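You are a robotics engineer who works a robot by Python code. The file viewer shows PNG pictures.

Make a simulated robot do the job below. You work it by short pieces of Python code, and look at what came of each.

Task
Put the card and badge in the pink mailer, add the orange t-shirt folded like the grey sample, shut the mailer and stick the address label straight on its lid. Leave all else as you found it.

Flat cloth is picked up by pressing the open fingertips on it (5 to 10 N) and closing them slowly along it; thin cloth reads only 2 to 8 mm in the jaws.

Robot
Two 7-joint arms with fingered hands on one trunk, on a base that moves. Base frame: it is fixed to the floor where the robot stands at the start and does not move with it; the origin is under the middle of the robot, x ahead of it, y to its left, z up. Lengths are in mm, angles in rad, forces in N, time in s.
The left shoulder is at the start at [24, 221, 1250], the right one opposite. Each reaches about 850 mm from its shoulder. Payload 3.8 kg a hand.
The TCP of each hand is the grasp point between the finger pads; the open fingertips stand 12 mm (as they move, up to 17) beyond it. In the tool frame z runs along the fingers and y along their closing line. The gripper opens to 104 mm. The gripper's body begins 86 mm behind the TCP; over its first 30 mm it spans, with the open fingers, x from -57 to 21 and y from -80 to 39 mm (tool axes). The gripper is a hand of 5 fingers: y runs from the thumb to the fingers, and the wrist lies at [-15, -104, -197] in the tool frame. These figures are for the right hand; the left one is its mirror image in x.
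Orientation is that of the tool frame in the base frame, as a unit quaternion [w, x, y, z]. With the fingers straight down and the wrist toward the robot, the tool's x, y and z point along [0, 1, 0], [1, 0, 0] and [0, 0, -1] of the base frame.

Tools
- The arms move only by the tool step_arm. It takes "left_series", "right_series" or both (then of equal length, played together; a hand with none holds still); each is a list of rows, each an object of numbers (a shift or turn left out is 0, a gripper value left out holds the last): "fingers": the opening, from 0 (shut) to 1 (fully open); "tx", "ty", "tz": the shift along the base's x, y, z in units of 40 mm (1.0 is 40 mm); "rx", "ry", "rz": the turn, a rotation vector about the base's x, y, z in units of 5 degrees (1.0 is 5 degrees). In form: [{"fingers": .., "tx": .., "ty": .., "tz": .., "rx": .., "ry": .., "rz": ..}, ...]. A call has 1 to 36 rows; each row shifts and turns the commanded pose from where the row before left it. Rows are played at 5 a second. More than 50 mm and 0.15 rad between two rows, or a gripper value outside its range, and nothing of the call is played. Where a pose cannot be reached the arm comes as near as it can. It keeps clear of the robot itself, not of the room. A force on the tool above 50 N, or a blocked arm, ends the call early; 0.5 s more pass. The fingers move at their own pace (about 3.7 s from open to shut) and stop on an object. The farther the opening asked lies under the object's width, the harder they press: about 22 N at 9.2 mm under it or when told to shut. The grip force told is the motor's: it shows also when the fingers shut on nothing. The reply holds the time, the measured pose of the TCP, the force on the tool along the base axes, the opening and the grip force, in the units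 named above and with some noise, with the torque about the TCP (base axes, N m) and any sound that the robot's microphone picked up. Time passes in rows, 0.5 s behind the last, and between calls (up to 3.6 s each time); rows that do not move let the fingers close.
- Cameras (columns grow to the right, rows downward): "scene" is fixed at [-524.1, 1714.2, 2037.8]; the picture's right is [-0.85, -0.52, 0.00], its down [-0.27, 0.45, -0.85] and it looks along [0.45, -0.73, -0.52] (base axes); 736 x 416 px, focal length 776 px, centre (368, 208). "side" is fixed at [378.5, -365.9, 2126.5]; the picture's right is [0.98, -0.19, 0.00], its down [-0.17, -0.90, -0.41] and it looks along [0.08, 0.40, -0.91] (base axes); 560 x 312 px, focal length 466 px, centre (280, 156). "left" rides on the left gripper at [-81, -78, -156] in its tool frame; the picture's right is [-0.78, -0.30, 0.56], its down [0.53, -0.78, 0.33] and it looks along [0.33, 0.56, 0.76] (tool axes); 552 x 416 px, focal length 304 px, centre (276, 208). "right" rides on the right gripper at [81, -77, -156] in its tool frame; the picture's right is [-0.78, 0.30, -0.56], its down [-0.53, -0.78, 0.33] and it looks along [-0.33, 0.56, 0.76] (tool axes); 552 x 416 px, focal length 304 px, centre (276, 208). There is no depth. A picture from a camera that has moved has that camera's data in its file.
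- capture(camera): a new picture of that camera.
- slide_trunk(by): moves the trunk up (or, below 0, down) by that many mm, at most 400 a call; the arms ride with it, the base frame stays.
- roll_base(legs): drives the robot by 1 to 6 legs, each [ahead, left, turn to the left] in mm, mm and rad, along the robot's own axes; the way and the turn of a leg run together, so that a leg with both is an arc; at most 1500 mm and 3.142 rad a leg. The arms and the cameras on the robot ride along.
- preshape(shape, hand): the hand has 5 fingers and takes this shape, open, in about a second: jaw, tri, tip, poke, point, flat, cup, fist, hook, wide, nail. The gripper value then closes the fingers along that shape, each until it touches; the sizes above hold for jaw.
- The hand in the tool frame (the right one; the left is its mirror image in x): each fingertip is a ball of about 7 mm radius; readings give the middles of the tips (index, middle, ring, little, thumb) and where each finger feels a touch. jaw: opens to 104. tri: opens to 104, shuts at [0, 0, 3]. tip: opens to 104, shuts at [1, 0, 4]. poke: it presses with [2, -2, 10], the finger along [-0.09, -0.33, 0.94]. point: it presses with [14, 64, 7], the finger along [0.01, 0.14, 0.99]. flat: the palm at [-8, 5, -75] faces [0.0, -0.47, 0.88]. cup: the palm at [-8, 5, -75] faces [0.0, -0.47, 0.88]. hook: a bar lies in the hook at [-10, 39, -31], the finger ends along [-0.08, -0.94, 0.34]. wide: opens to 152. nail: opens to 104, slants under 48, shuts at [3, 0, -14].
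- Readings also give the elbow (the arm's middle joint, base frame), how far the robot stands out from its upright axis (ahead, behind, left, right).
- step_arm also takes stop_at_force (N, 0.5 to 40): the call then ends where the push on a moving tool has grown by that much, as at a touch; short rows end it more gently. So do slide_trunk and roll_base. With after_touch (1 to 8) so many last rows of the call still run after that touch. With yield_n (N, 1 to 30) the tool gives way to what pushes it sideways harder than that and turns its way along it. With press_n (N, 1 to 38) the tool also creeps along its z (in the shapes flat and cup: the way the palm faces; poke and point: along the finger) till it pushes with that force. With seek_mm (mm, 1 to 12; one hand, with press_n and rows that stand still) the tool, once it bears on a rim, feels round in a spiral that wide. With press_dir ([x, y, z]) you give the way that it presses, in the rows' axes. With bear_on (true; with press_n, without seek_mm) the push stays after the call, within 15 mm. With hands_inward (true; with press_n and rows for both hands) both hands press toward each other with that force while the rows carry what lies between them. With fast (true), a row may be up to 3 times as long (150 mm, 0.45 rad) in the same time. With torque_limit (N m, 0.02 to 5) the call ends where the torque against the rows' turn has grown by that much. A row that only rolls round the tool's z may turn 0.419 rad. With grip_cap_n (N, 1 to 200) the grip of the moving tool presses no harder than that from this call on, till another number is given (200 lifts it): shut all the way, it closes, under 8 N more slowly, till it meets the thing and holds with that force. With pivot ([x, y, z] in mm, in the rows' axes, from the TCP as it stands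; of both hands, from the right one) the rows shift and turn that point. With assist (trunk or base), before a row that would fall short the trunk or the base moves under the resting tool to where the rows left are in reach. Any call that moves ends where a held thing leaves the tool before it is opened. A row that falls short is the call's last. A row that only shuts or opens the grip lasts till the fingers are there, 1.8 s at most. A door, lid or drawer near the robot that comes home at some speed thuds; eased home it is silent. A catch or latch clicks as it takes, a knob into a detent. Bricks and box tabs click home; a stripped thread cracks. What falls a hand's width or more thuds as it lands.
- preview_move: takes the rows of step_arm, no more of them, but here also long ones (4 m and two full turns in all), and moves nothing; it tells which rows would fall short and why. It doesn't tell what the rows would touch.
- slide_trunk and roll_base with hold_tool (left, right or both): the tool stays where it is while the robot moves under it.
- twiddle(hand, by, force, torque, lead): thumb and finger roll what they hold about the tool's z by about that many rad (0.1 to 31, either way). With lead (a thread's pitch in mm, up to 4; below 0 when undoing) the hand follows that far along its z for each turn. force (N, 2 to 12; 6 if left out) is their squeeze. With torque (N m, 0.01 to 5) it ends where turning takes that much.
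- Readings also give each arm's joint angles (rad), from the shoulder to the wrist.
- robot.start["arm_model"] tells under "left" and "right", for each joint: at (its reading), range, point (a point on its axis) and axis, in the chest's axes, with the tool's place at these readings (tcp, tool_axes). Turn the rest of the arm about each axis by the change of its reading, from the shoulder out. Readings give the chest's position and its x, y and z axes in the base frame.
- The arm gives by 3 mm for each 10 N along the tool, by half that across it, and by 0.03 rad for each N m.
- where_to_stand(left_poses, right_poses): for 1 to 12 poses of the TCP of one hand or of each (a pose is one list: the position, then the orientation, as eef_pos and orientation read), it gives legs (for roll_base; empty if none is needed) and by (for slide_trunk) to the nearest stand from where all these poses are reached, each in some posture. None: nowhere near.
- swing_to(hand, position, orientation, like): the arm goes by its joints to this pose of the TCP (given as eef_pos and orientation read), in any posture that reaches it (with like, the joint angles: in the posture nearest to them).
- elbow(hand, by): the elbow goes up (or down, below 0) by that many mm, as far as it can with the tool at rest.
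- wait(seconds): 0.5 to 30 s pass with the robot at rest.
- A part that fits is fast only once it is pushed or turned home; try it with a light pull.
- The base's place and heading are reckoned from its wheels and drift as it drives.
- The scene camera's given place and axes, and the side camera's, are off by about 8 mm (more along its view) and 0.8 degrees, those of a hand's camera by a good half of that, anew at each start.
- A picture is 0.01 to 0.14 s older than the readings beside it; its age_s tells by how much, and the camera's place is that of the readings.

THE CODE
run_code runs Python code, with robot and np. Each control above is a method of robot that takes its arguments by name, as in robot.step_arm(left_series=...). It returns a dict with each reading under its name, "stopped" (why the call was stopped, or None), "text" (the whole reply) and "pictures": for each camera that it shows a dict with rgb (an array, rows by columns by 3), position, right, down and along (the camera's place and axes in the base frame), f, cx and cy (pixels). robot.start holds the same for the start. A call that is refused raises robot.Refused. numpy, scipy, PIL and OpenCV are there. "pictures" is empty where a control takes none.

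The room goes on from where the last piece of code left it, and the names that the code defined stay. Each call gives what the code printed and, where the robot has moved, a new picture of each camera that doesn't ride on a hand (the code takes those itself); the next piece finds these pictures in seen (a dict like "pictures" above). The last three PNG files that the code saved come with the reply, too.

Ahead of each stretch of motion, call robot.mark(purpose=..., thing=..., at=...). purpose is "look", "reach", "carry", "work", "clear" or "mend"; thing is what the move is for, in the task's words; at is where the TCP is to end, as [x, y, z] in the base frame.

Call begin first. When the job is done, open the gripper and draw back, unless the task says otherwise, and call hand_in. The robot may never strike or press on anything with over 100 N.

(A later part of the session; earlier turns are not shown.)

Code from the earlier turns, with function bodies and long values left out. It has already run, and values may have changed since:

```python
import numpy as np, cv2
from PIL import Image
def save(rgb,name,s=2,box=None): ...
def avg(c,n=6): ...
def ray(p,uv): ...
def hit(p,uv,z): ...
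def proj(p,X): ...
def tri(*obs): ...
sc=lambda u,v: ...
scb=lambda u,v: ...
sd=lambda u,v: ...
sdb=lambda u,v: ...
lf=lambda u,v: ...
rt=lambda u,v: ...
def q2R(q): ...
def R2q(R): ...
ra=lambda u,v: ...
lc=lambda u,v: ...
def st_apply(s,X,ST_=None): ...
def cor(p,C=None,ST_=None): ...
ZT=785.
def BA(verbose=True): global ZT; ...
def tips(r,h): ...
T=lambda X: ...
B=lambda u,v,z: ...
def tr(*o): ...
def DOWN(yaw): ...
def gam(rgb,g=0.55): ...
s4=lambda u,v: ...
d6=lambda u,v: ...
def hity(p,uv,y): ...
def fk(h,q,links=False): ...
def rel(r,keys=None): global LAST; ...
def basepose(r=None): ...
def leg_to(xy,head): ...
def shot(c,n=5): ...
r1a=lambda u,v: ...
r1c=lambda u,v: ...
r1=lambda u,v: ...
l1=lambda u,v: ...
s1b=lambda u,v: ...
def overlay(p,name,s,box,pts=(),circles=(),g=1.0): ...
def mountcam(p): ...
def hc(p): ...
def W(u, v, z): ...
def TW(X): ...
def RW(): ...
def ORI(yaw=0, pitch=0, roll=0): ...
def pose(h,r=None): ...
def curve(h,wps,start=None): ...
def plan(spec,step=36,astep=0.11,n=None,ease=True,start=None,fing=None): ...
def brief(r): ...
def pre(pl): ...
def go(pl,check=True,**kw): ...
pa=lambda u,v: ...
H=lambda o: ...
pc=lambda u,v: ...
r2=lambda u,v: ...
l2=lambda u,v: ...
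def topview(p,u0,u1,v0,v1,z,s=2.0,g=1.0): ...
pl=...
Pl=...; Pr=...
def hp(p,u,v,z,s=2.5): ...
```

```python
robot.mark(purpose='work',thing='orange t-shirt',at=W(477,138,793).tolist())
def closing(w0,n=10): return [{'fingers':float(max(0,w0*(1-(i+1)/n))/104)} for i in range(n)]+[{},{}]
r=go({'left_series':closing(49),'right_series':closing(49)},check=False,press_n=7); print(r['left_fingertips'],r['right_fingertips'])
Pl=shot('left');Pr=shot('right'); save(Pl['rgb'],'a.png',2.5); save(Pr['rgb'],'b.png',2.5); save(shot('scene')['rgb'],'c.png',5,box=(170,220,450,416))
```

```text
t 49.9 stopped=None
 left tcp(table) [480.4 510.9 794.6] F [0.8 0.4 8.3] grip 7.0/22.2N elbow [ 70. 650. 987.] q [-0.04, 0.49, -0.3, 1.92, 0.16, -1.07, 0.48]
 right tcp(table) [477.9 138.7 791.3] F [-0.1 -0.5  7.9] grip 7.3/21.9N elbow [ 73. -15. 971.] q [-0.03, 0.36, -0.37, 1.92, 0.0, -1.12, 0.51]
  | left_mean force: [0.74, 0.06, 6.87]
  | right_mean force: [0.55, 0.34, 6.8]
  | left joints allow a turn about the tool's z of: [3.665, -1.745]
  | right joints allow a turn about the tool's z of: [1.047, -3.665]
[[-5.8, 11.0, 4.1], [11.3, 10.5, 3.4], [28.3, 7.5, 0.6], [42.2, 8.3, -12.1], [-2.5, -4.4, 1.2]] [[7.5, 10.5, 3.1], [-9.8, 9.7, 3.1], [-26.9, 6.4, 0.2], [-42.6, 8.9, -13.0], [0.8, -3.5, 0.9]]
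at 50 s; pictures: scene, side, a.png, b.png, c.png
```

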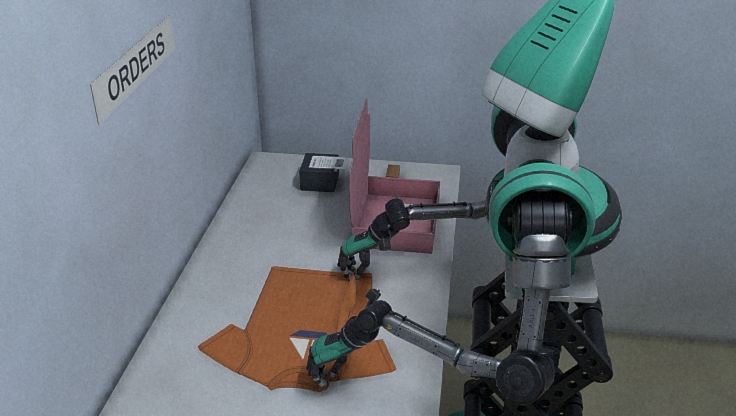

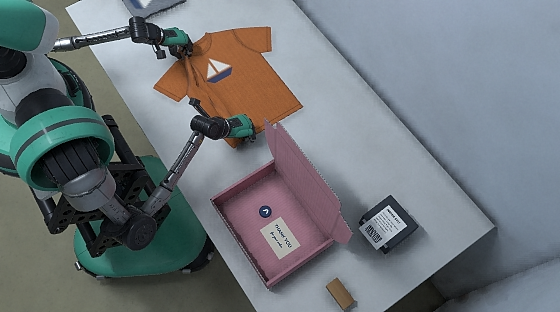

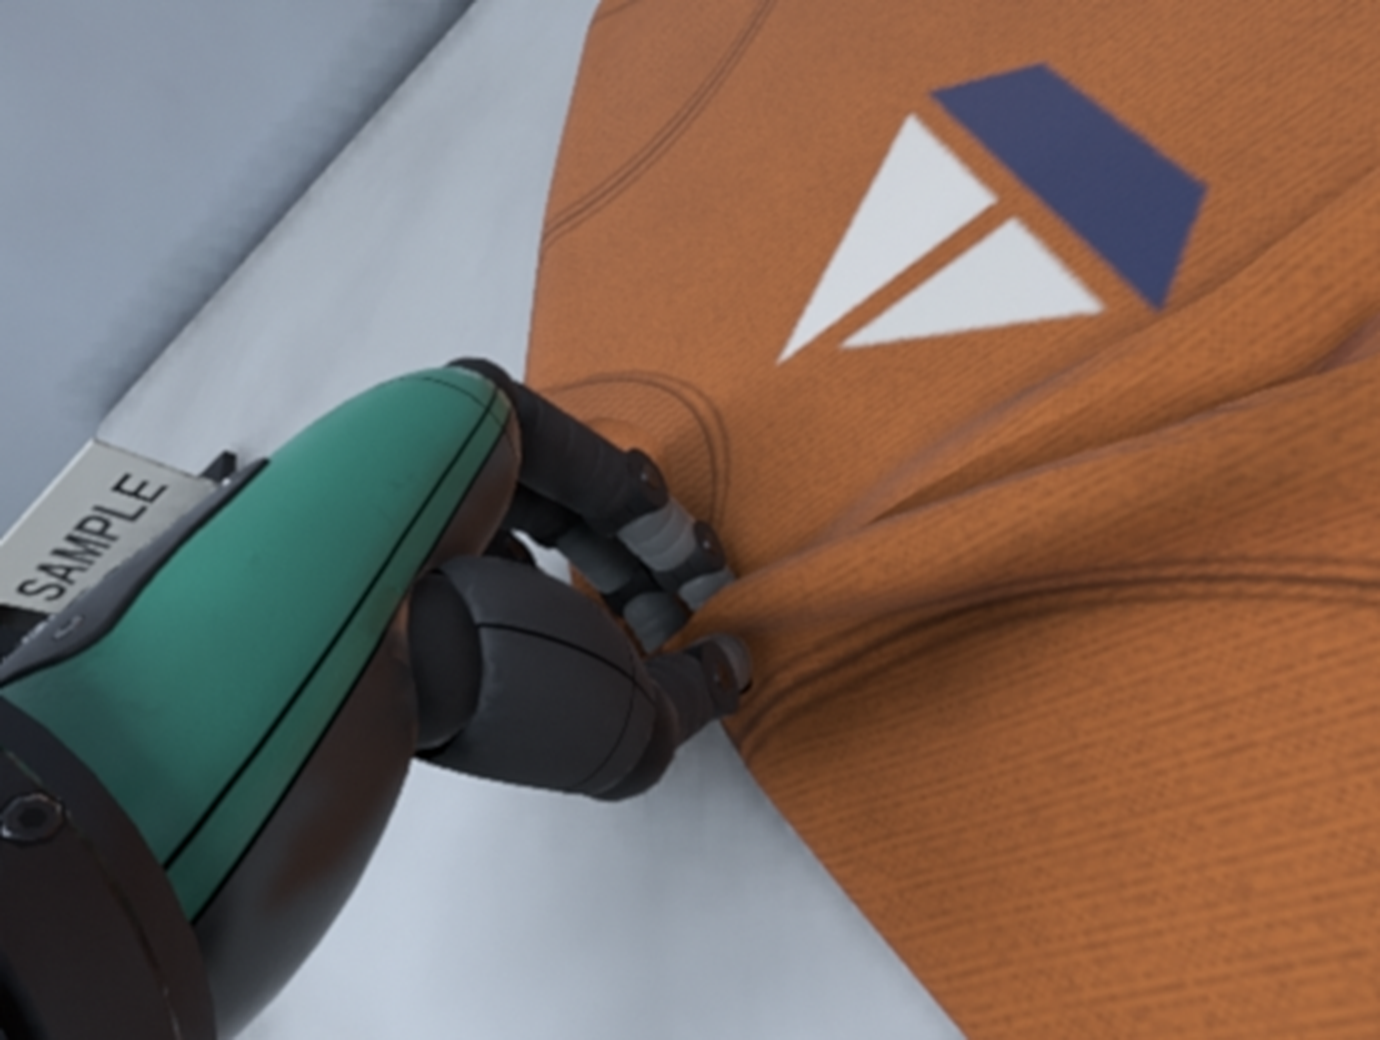

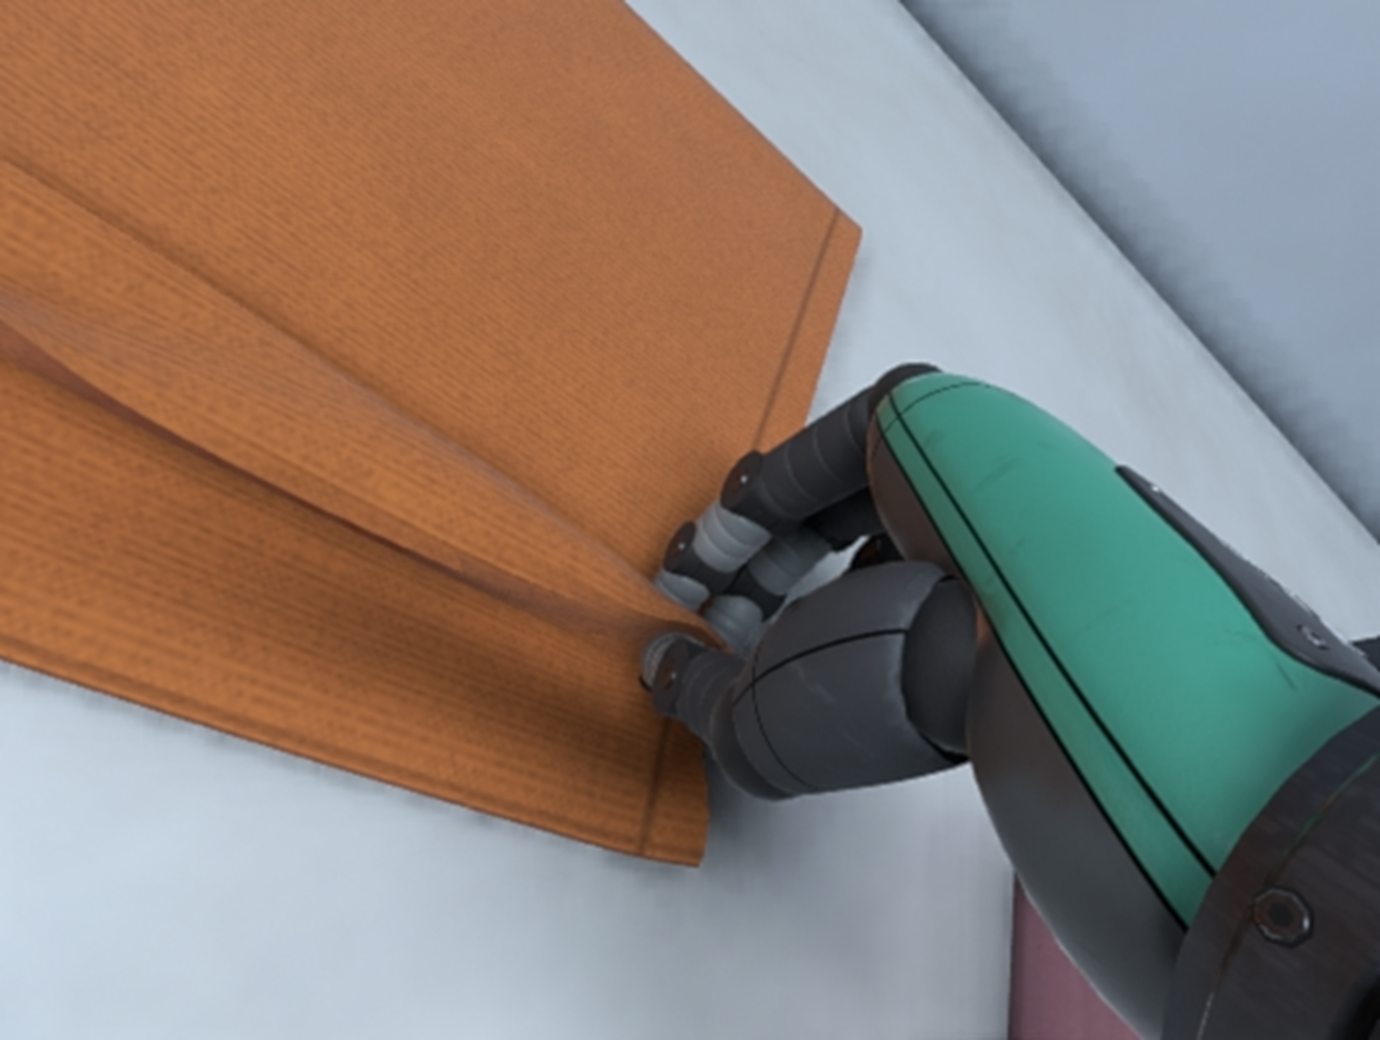

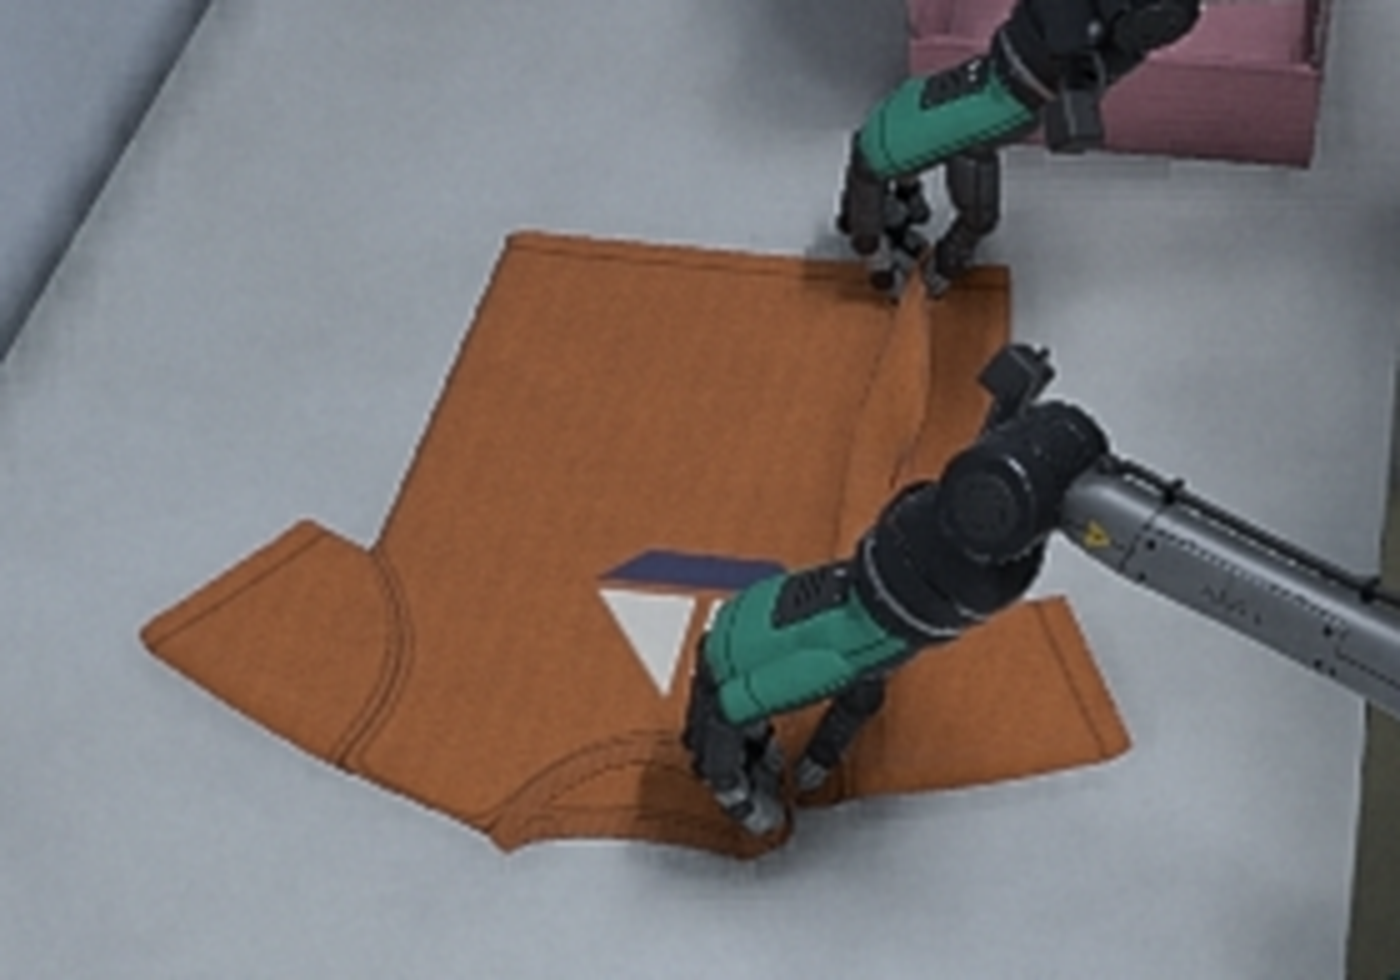

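```python
robot.mark(purpose='work',thing='orange t-shirt',at=W(625,136,962).tolist())
r=go(plan({'left':[(W(492,511,825),ORI(0)),(W(628,513,965),ORI(0))],'right':[(W(489,138,822),ORI(0)),(W(625,136,962),ORI(0))]},step=22))
def look(sbox=(170,180,450,416),dbox=(130,0,330,170),hands=False):
    global Ps,Pd_,Pl,Pr
    Ps=shot('scene');Pd_=shot('side');Pl=shot('left');Pr=shot('right')
    a=Image.fromarray(gam(Ps['rgb'],0.85)).crop(sbox); b=Image.fromarray(gam(Pd_['rgb'],0.85)).crop(dbox)
    a=a.resize((int(a.width*760/a.height),760),Image.LANCZOS); b=b.resize((int(b.width*760/b.height),760),Image.LANCZOS)
    im=Image.new('RGB',(a.width+b.width,760)); im.paste(a,(0,0)); im.paste(b,(a.width,0)); im.save('a.png')
    if hands: save(Pl['rgb'],'b.png',2.5); save(Pr['rgb'],'c.png',2.5)
    else:
        save(np.hstack([Pl['rgb'],Pr['rgb']]),'b.png',1.6)
look()
```

```text
PREVIEW every row is in reach
t 52.9 stopped=None
 left tcp(table) [627.7 512.7 959.8] F [ 0.3 -1.1 -0.5] grip 4.2/21.8N elbow [ 235.  620. 1032.] q [0.61, 0.38, -0.32, 1.64, 0.34, -1.44, 0.32]
 right tcp(table) [624.6 135.6 957.9] F [-0.3  0.6  0.2] grip 5.9/21.7N elbow [ 240.   20. 1020.] q [0.6, 0.24, -0.32, 1.64, 0.19, -1.48, 0.33]
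  | left joints allow a turn about the tool's z of: [1.745, -2.094]
  | right joints allow a turn about the tool's z of: [1.92, -1.92]
at 54 s; pictures: scene, side, a.png, b.png
```

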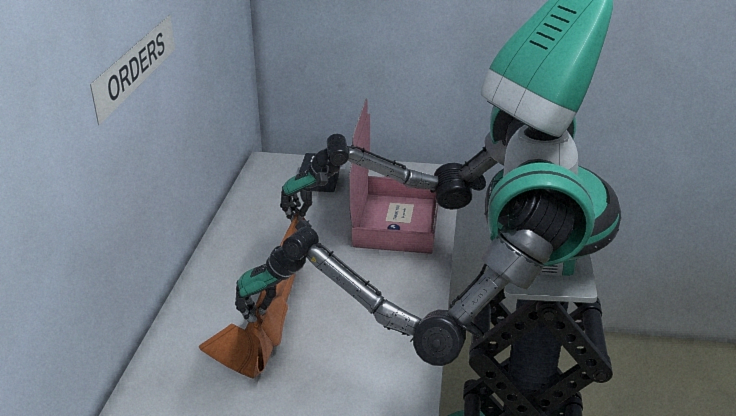

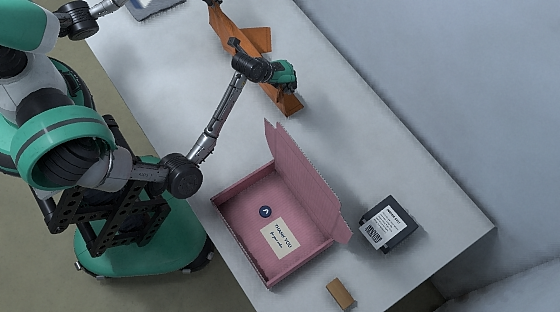

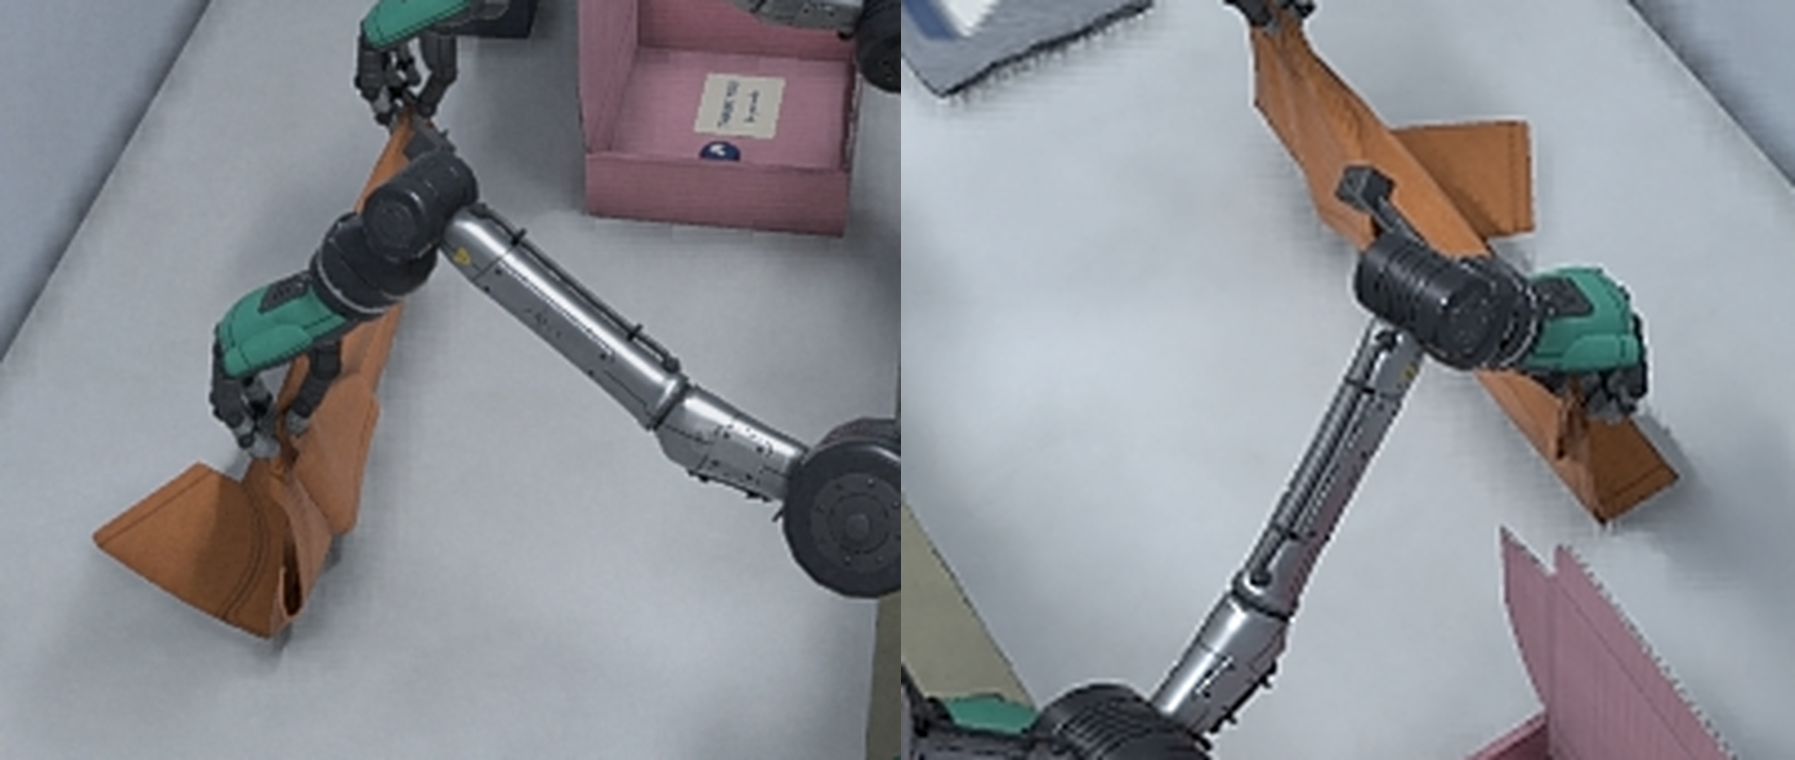

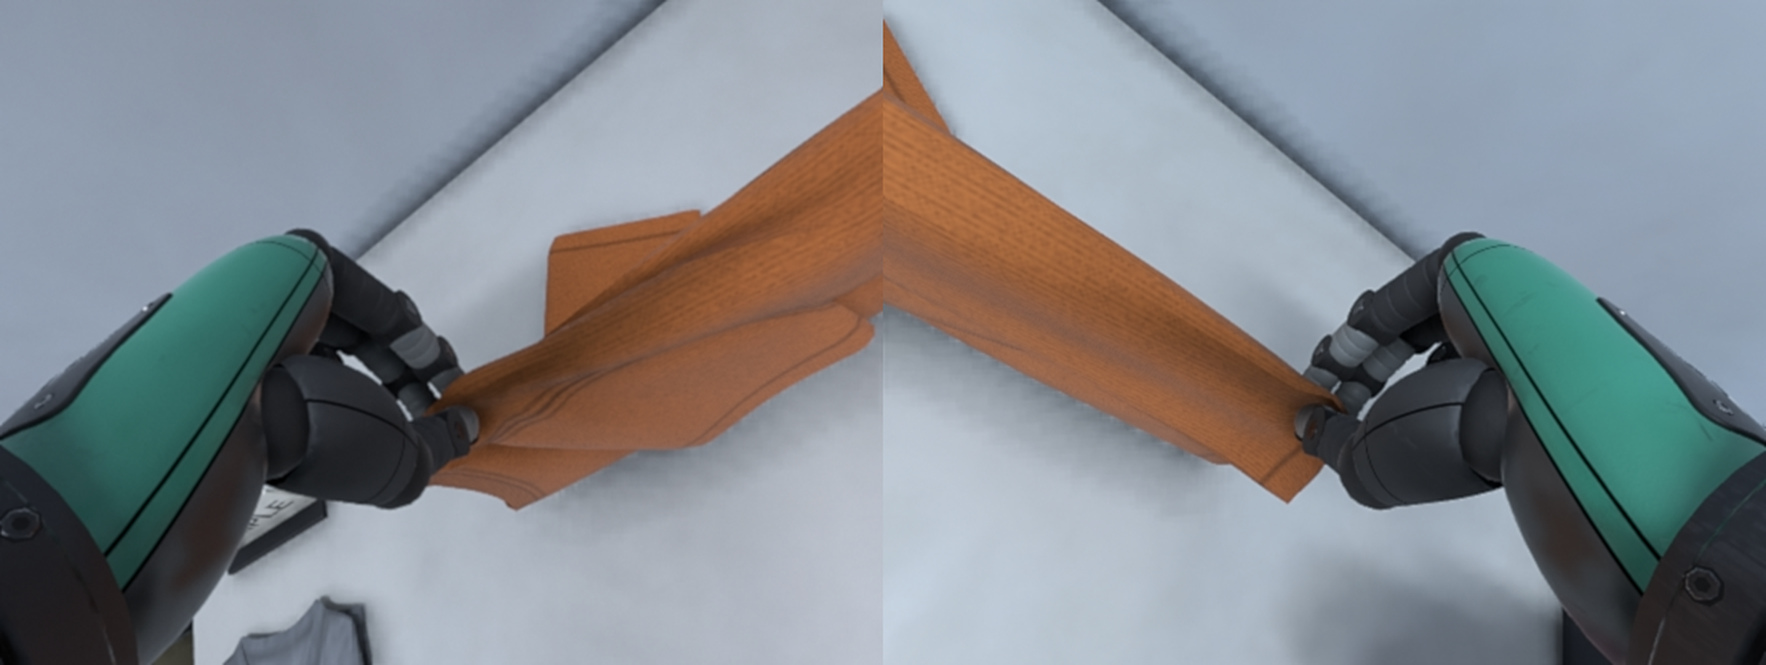

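```python
k=760/236
S_=lambda u,v:(cor(Ps),(170+u/k,180+v/k))
for nm,a,b in(('tip',S_(347,531),(hc(Pl),(697/1.6,446/1.6))),('low corner',S_(378,400),(hc(Pl),(872/1.6,338/1.6))),('collar far',S_(293,617),(hc(Pl),(515/1.6,510/1.6)))):
    X,e=tri(a,b); print(nm,T(X),e)
r=robot.capture(camera='left'); print([k_ for k_ in r.keys()]); 
print(r['text'][:600])
```

```text
tip [608.5 450.  809. ] [3.3 3.3]
low corner [604.6 364.7 862.2] [1.1 1.1]
collar far [617.8 560.5 827.8] [3.6 3.6]
['stopped', 'text', 'taken', 'pictures']
taken
at 54 s; pictures: none, as the robot has not moved
```

```python
robot.mark(purpose='work',thing='orange t-shirt',at=W(385,136,800).tolist())
r=go(plan({'left':[(W(500,513,876),ORI(0,8)),(W(410,513,815),ORI(0,17)),(W(388,513,803),ORI(0,20))],'right':[(W(497,136,873),ORI(0,8)),(W(407,136,812),ORI(0,17)),(W(385,136,800),ORI(0,20))]},step=20))
look()
```

```text
PREVIEW every row is in reach
t 57.4 stopped=None
 left tcp(table) [387.1 512.7 803.1] F [ 0.1 -0.9 -0.2] grip 4.5/21.8N elbow [ -84.  628. 1020.] q [-0.64, 0.39, -0.14, 2.2, -0.34, -0.56, 0.67]
 right tcp(table) [383.6 135.6 800.6] F [0.4 0.6 0.1] grip 5.9/21.9N elbow [ -76.  -14. 1010.] q [-0.6, 0.35, -0.29, 2.19, -0.55, -0.63, 0.8]
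  | left joints allow a turn about the tool's z of: [1.047, -0.524]
  | right joints allow a turn about the tool's z of: [0.349, -1.222]
at 57 s; pictures: scene, side, a.png, b.png
```

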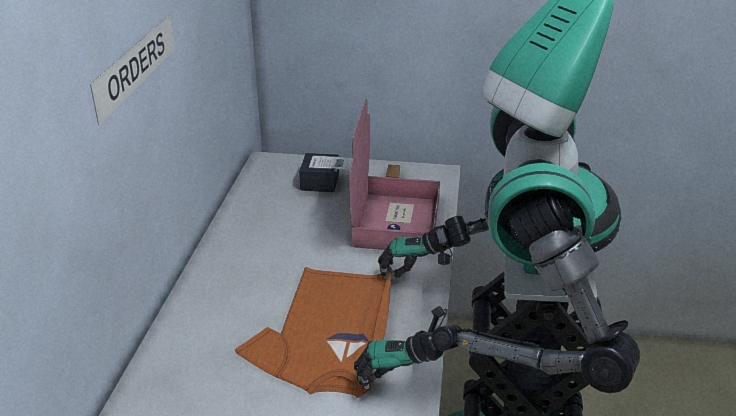

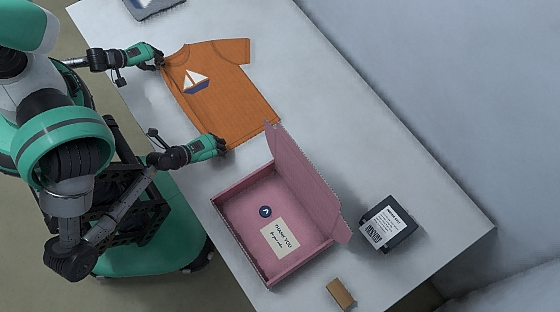

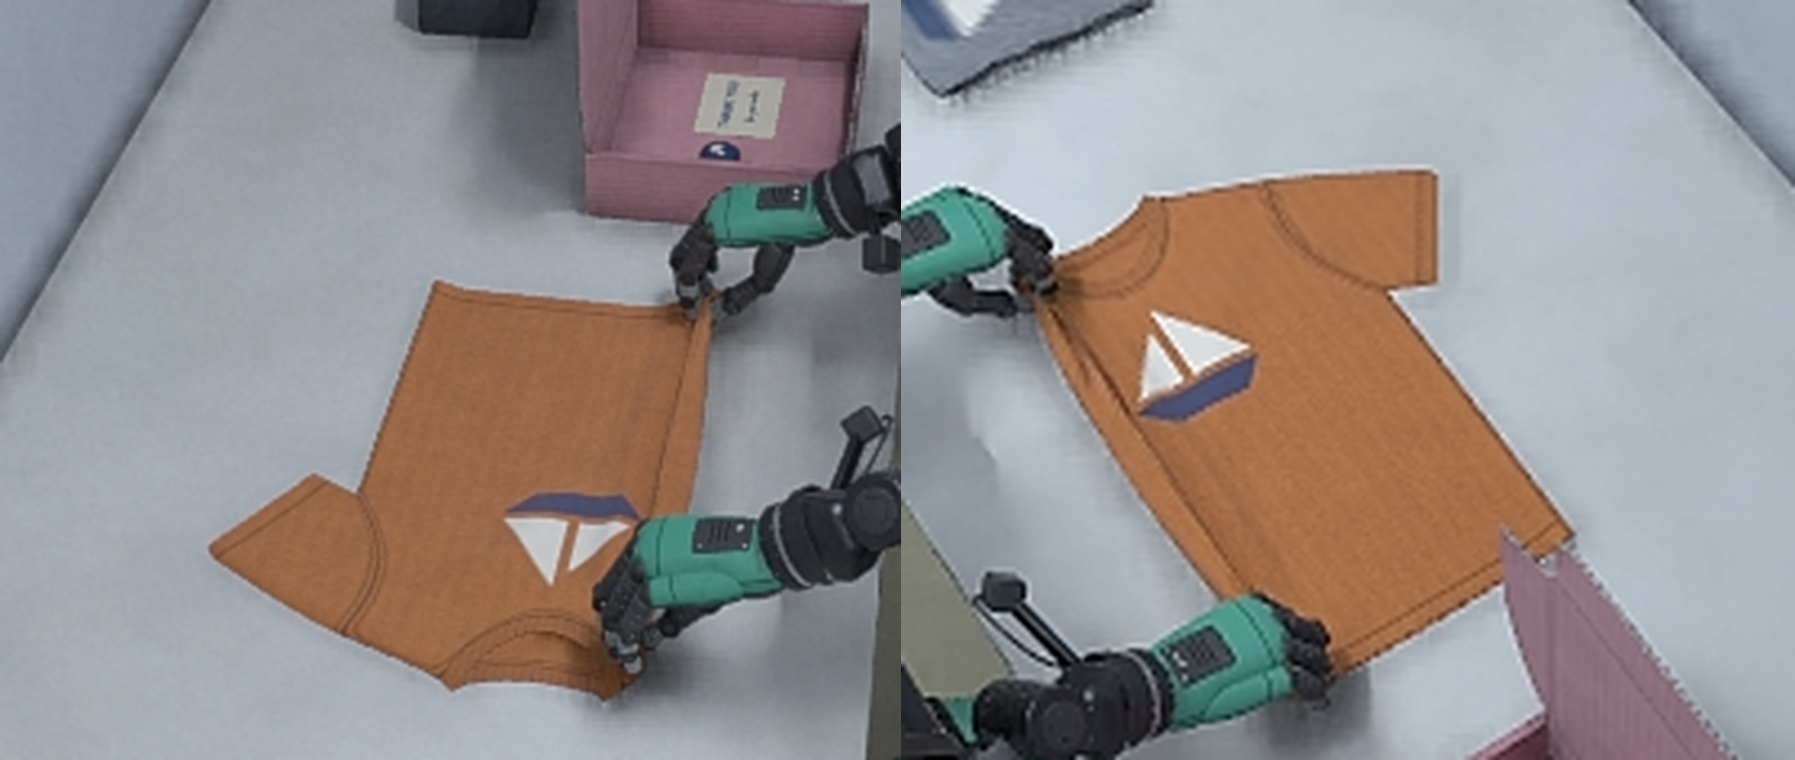

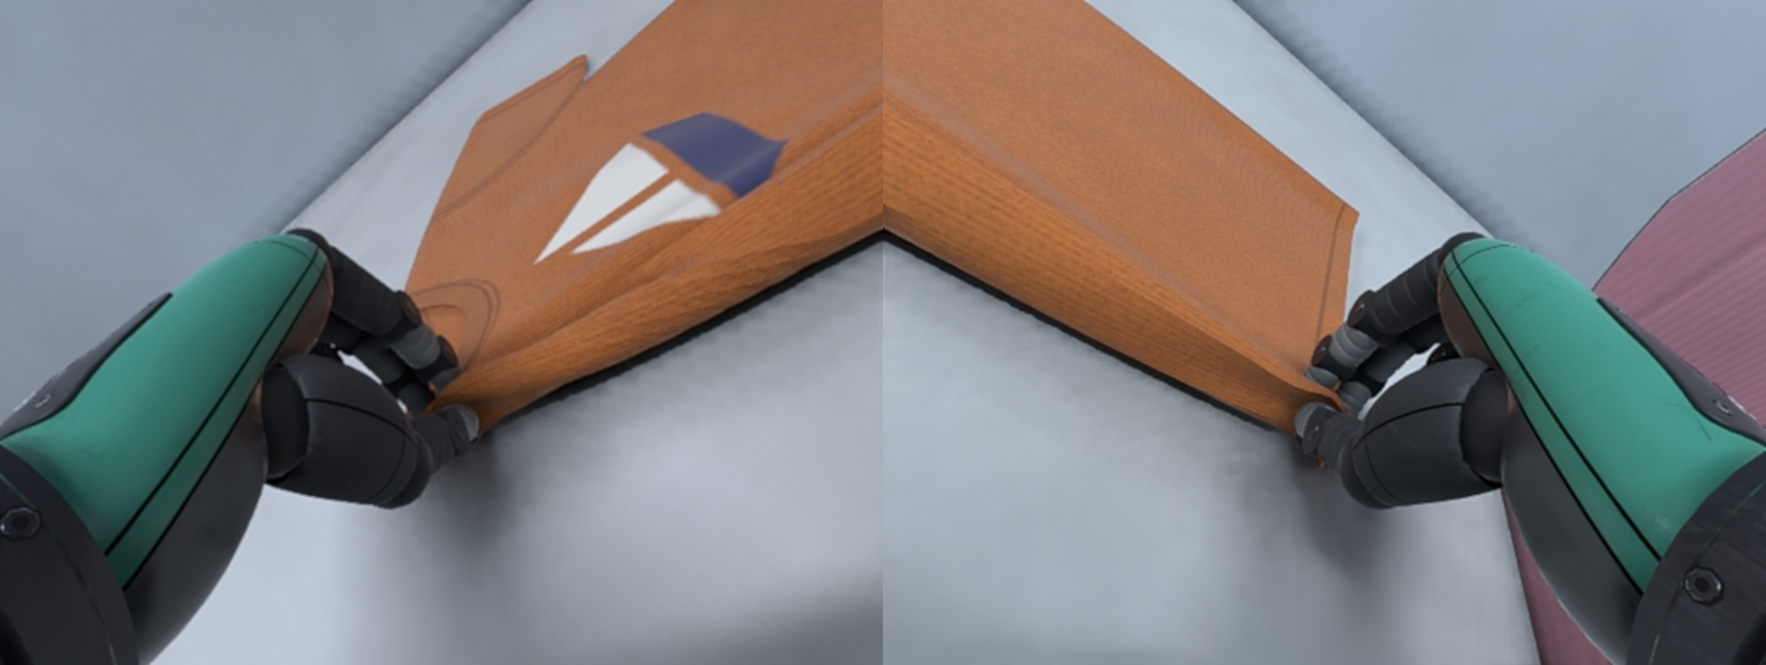

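```python
save(gam(Pr['rgb'],0.7),'a.png',8,box=(190,190,340,320))
save(gam(Ps['rgb'],0.7),'b.png',10,box=(295,235,425,310))
save(gam(Pd_['rgb'],0.7),'c.png',12,box=(185,110,290,170))
```

```text
at 57 s; pictures: a.png, b.png, c.png
```

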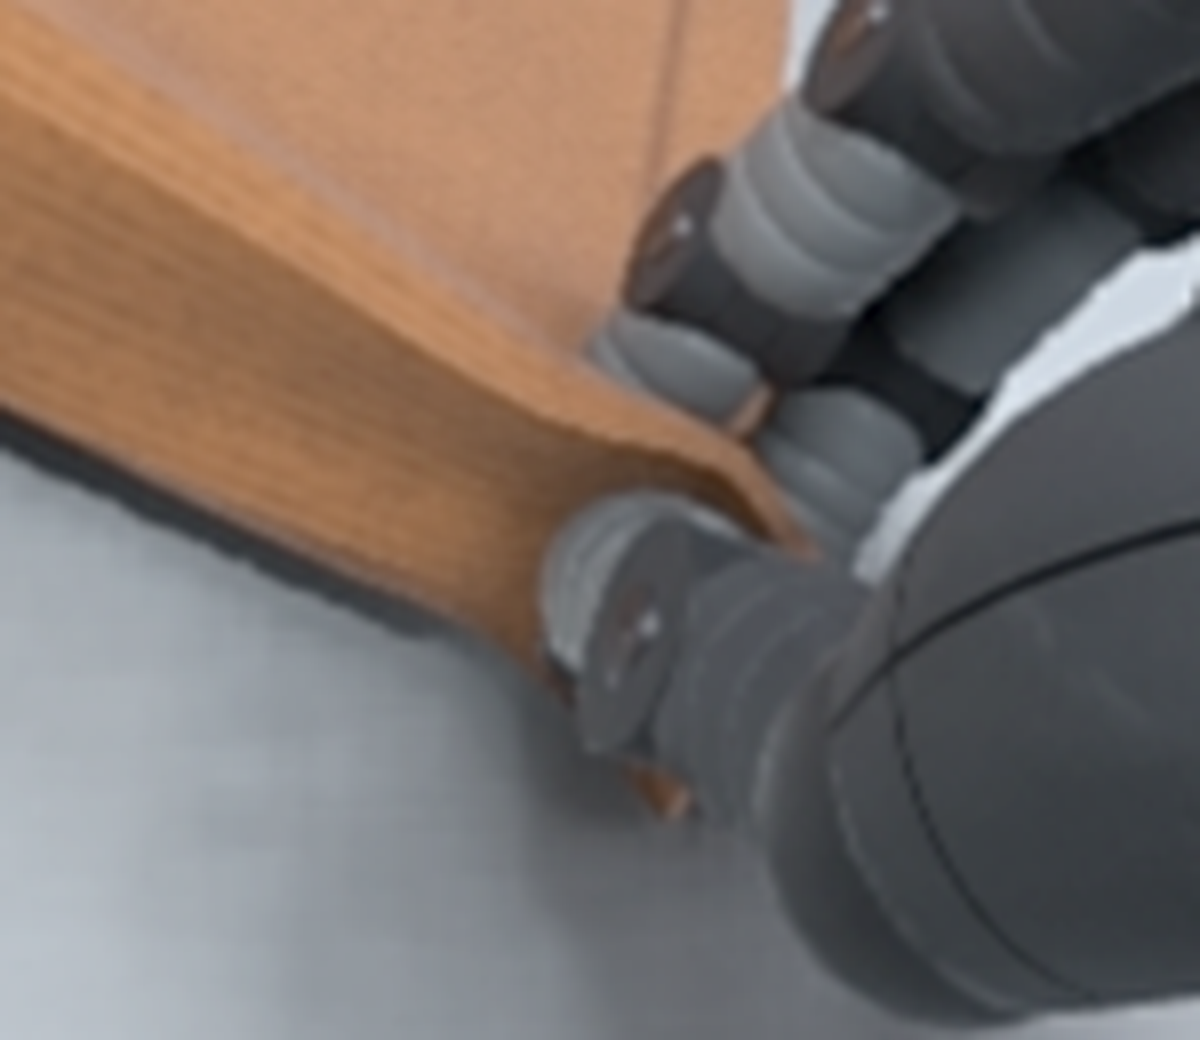

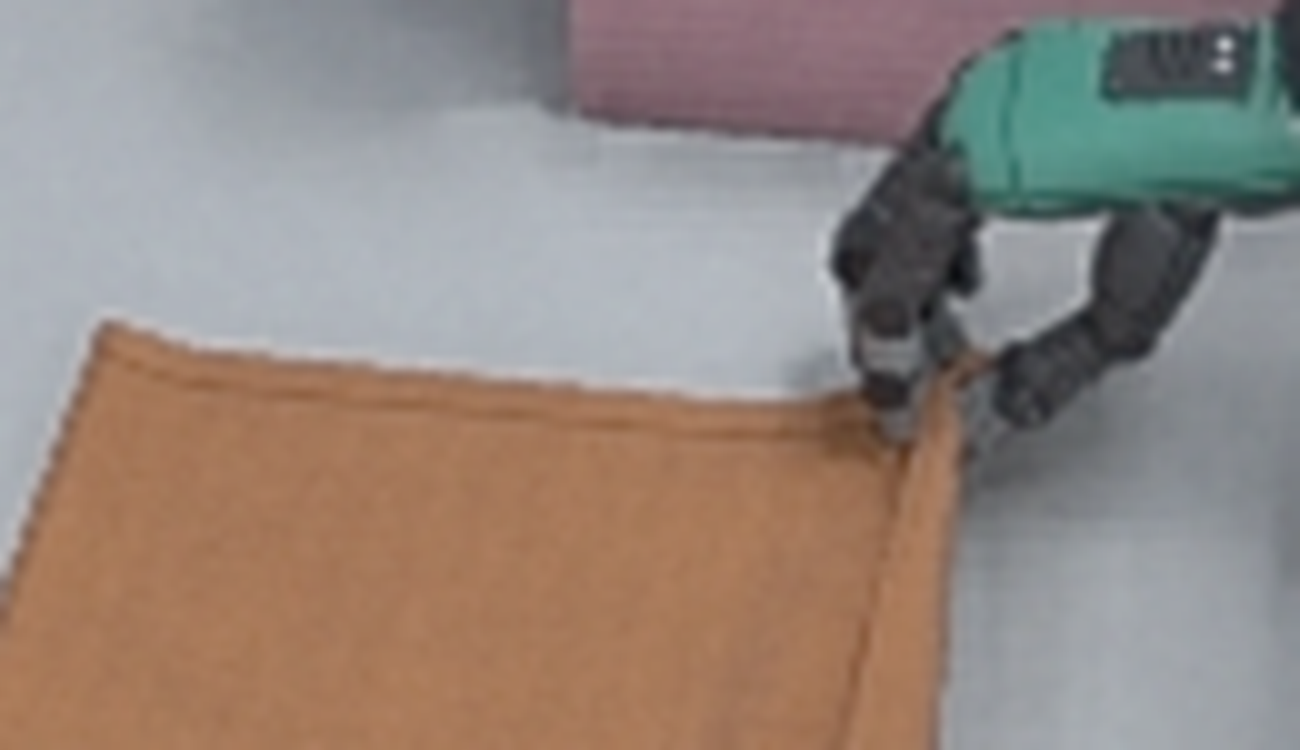

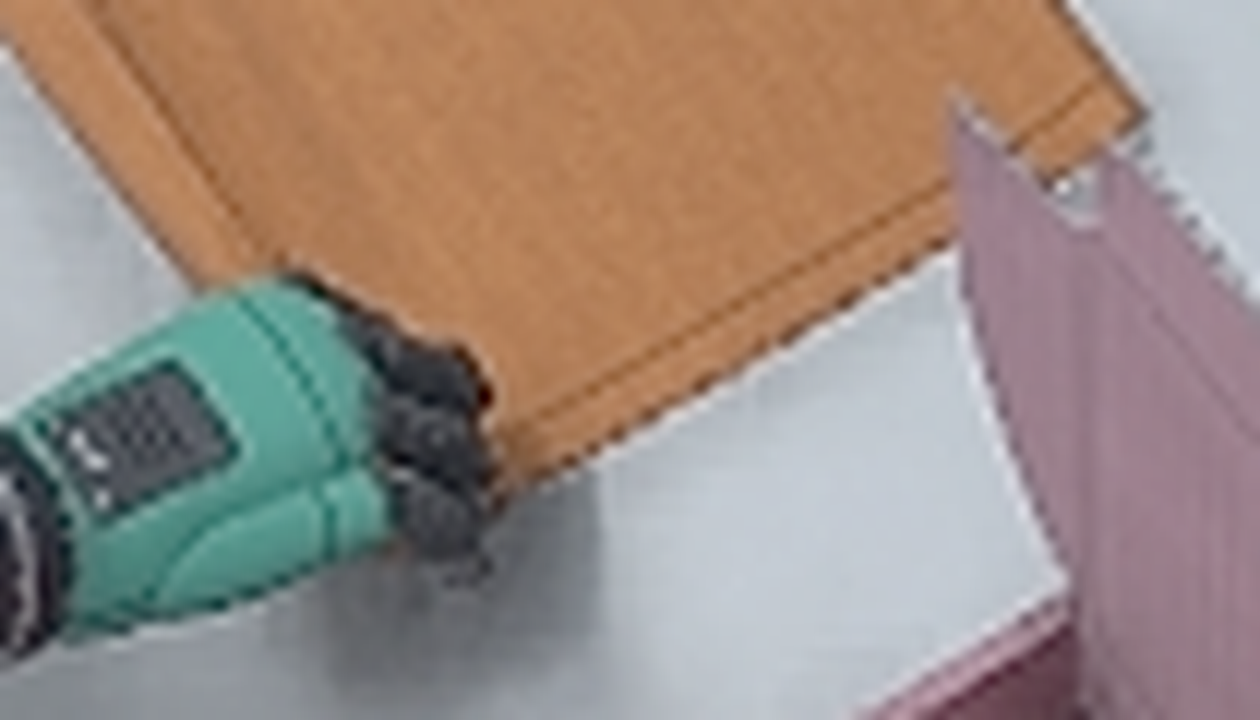

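```python
robot.mark(purpose='clear',thing='orange t-shirt',at=W(500,138,860).tolist())
op=[{'fingers':50/104,'tz':0.025}]+[{'tz':0.025}]*4
st={h:(pose(h)[0]+[0,0,5],pose(h)[1]) for h in('left','right')}
pl=plan({'left':[(W(392,513,845),ORI(0,16)),(W(500,511,865),ORI(0,0))],'right':[(W(389,136,842),ORI(0,16)),(W(497,138,862),ORI(0,0))]},step=28,start=st)
for h in pl: pl[h]=op+pl[h]
r=go(pl)
look()
topview(Pd_,280,800,40,620,ZT+5,2).save('c.png')
```

```text
PREVIEW every row is in reach
t 60.3 stopped=None
 left tcp(table) [500.2 511.1 865. ] F [-0.6 -0.2 -0.1] grip 49.7/0.0N elbow [101. 655. 991.] q [0.08, 0.51, -0.27, 2.02, 0.25, -1.29, 0.46]
 right tcp(table) [497.3 138.7 861.3] F [ 0.1  0.2 -0.3] grip 50.0/0.1N elbow [105.  -9. 971.] q [0.09, 0.34, -0.33, 2.02, 0.07, -1.34, 0.44]
  | left joints allow a turn about the tool's z of: [3.665, -1.745]
  | right joints allow a turn about the tool's z of: [1.571, -3.84]
at 60 s; pictures: scene, side, a.png, b.png, c.png
```

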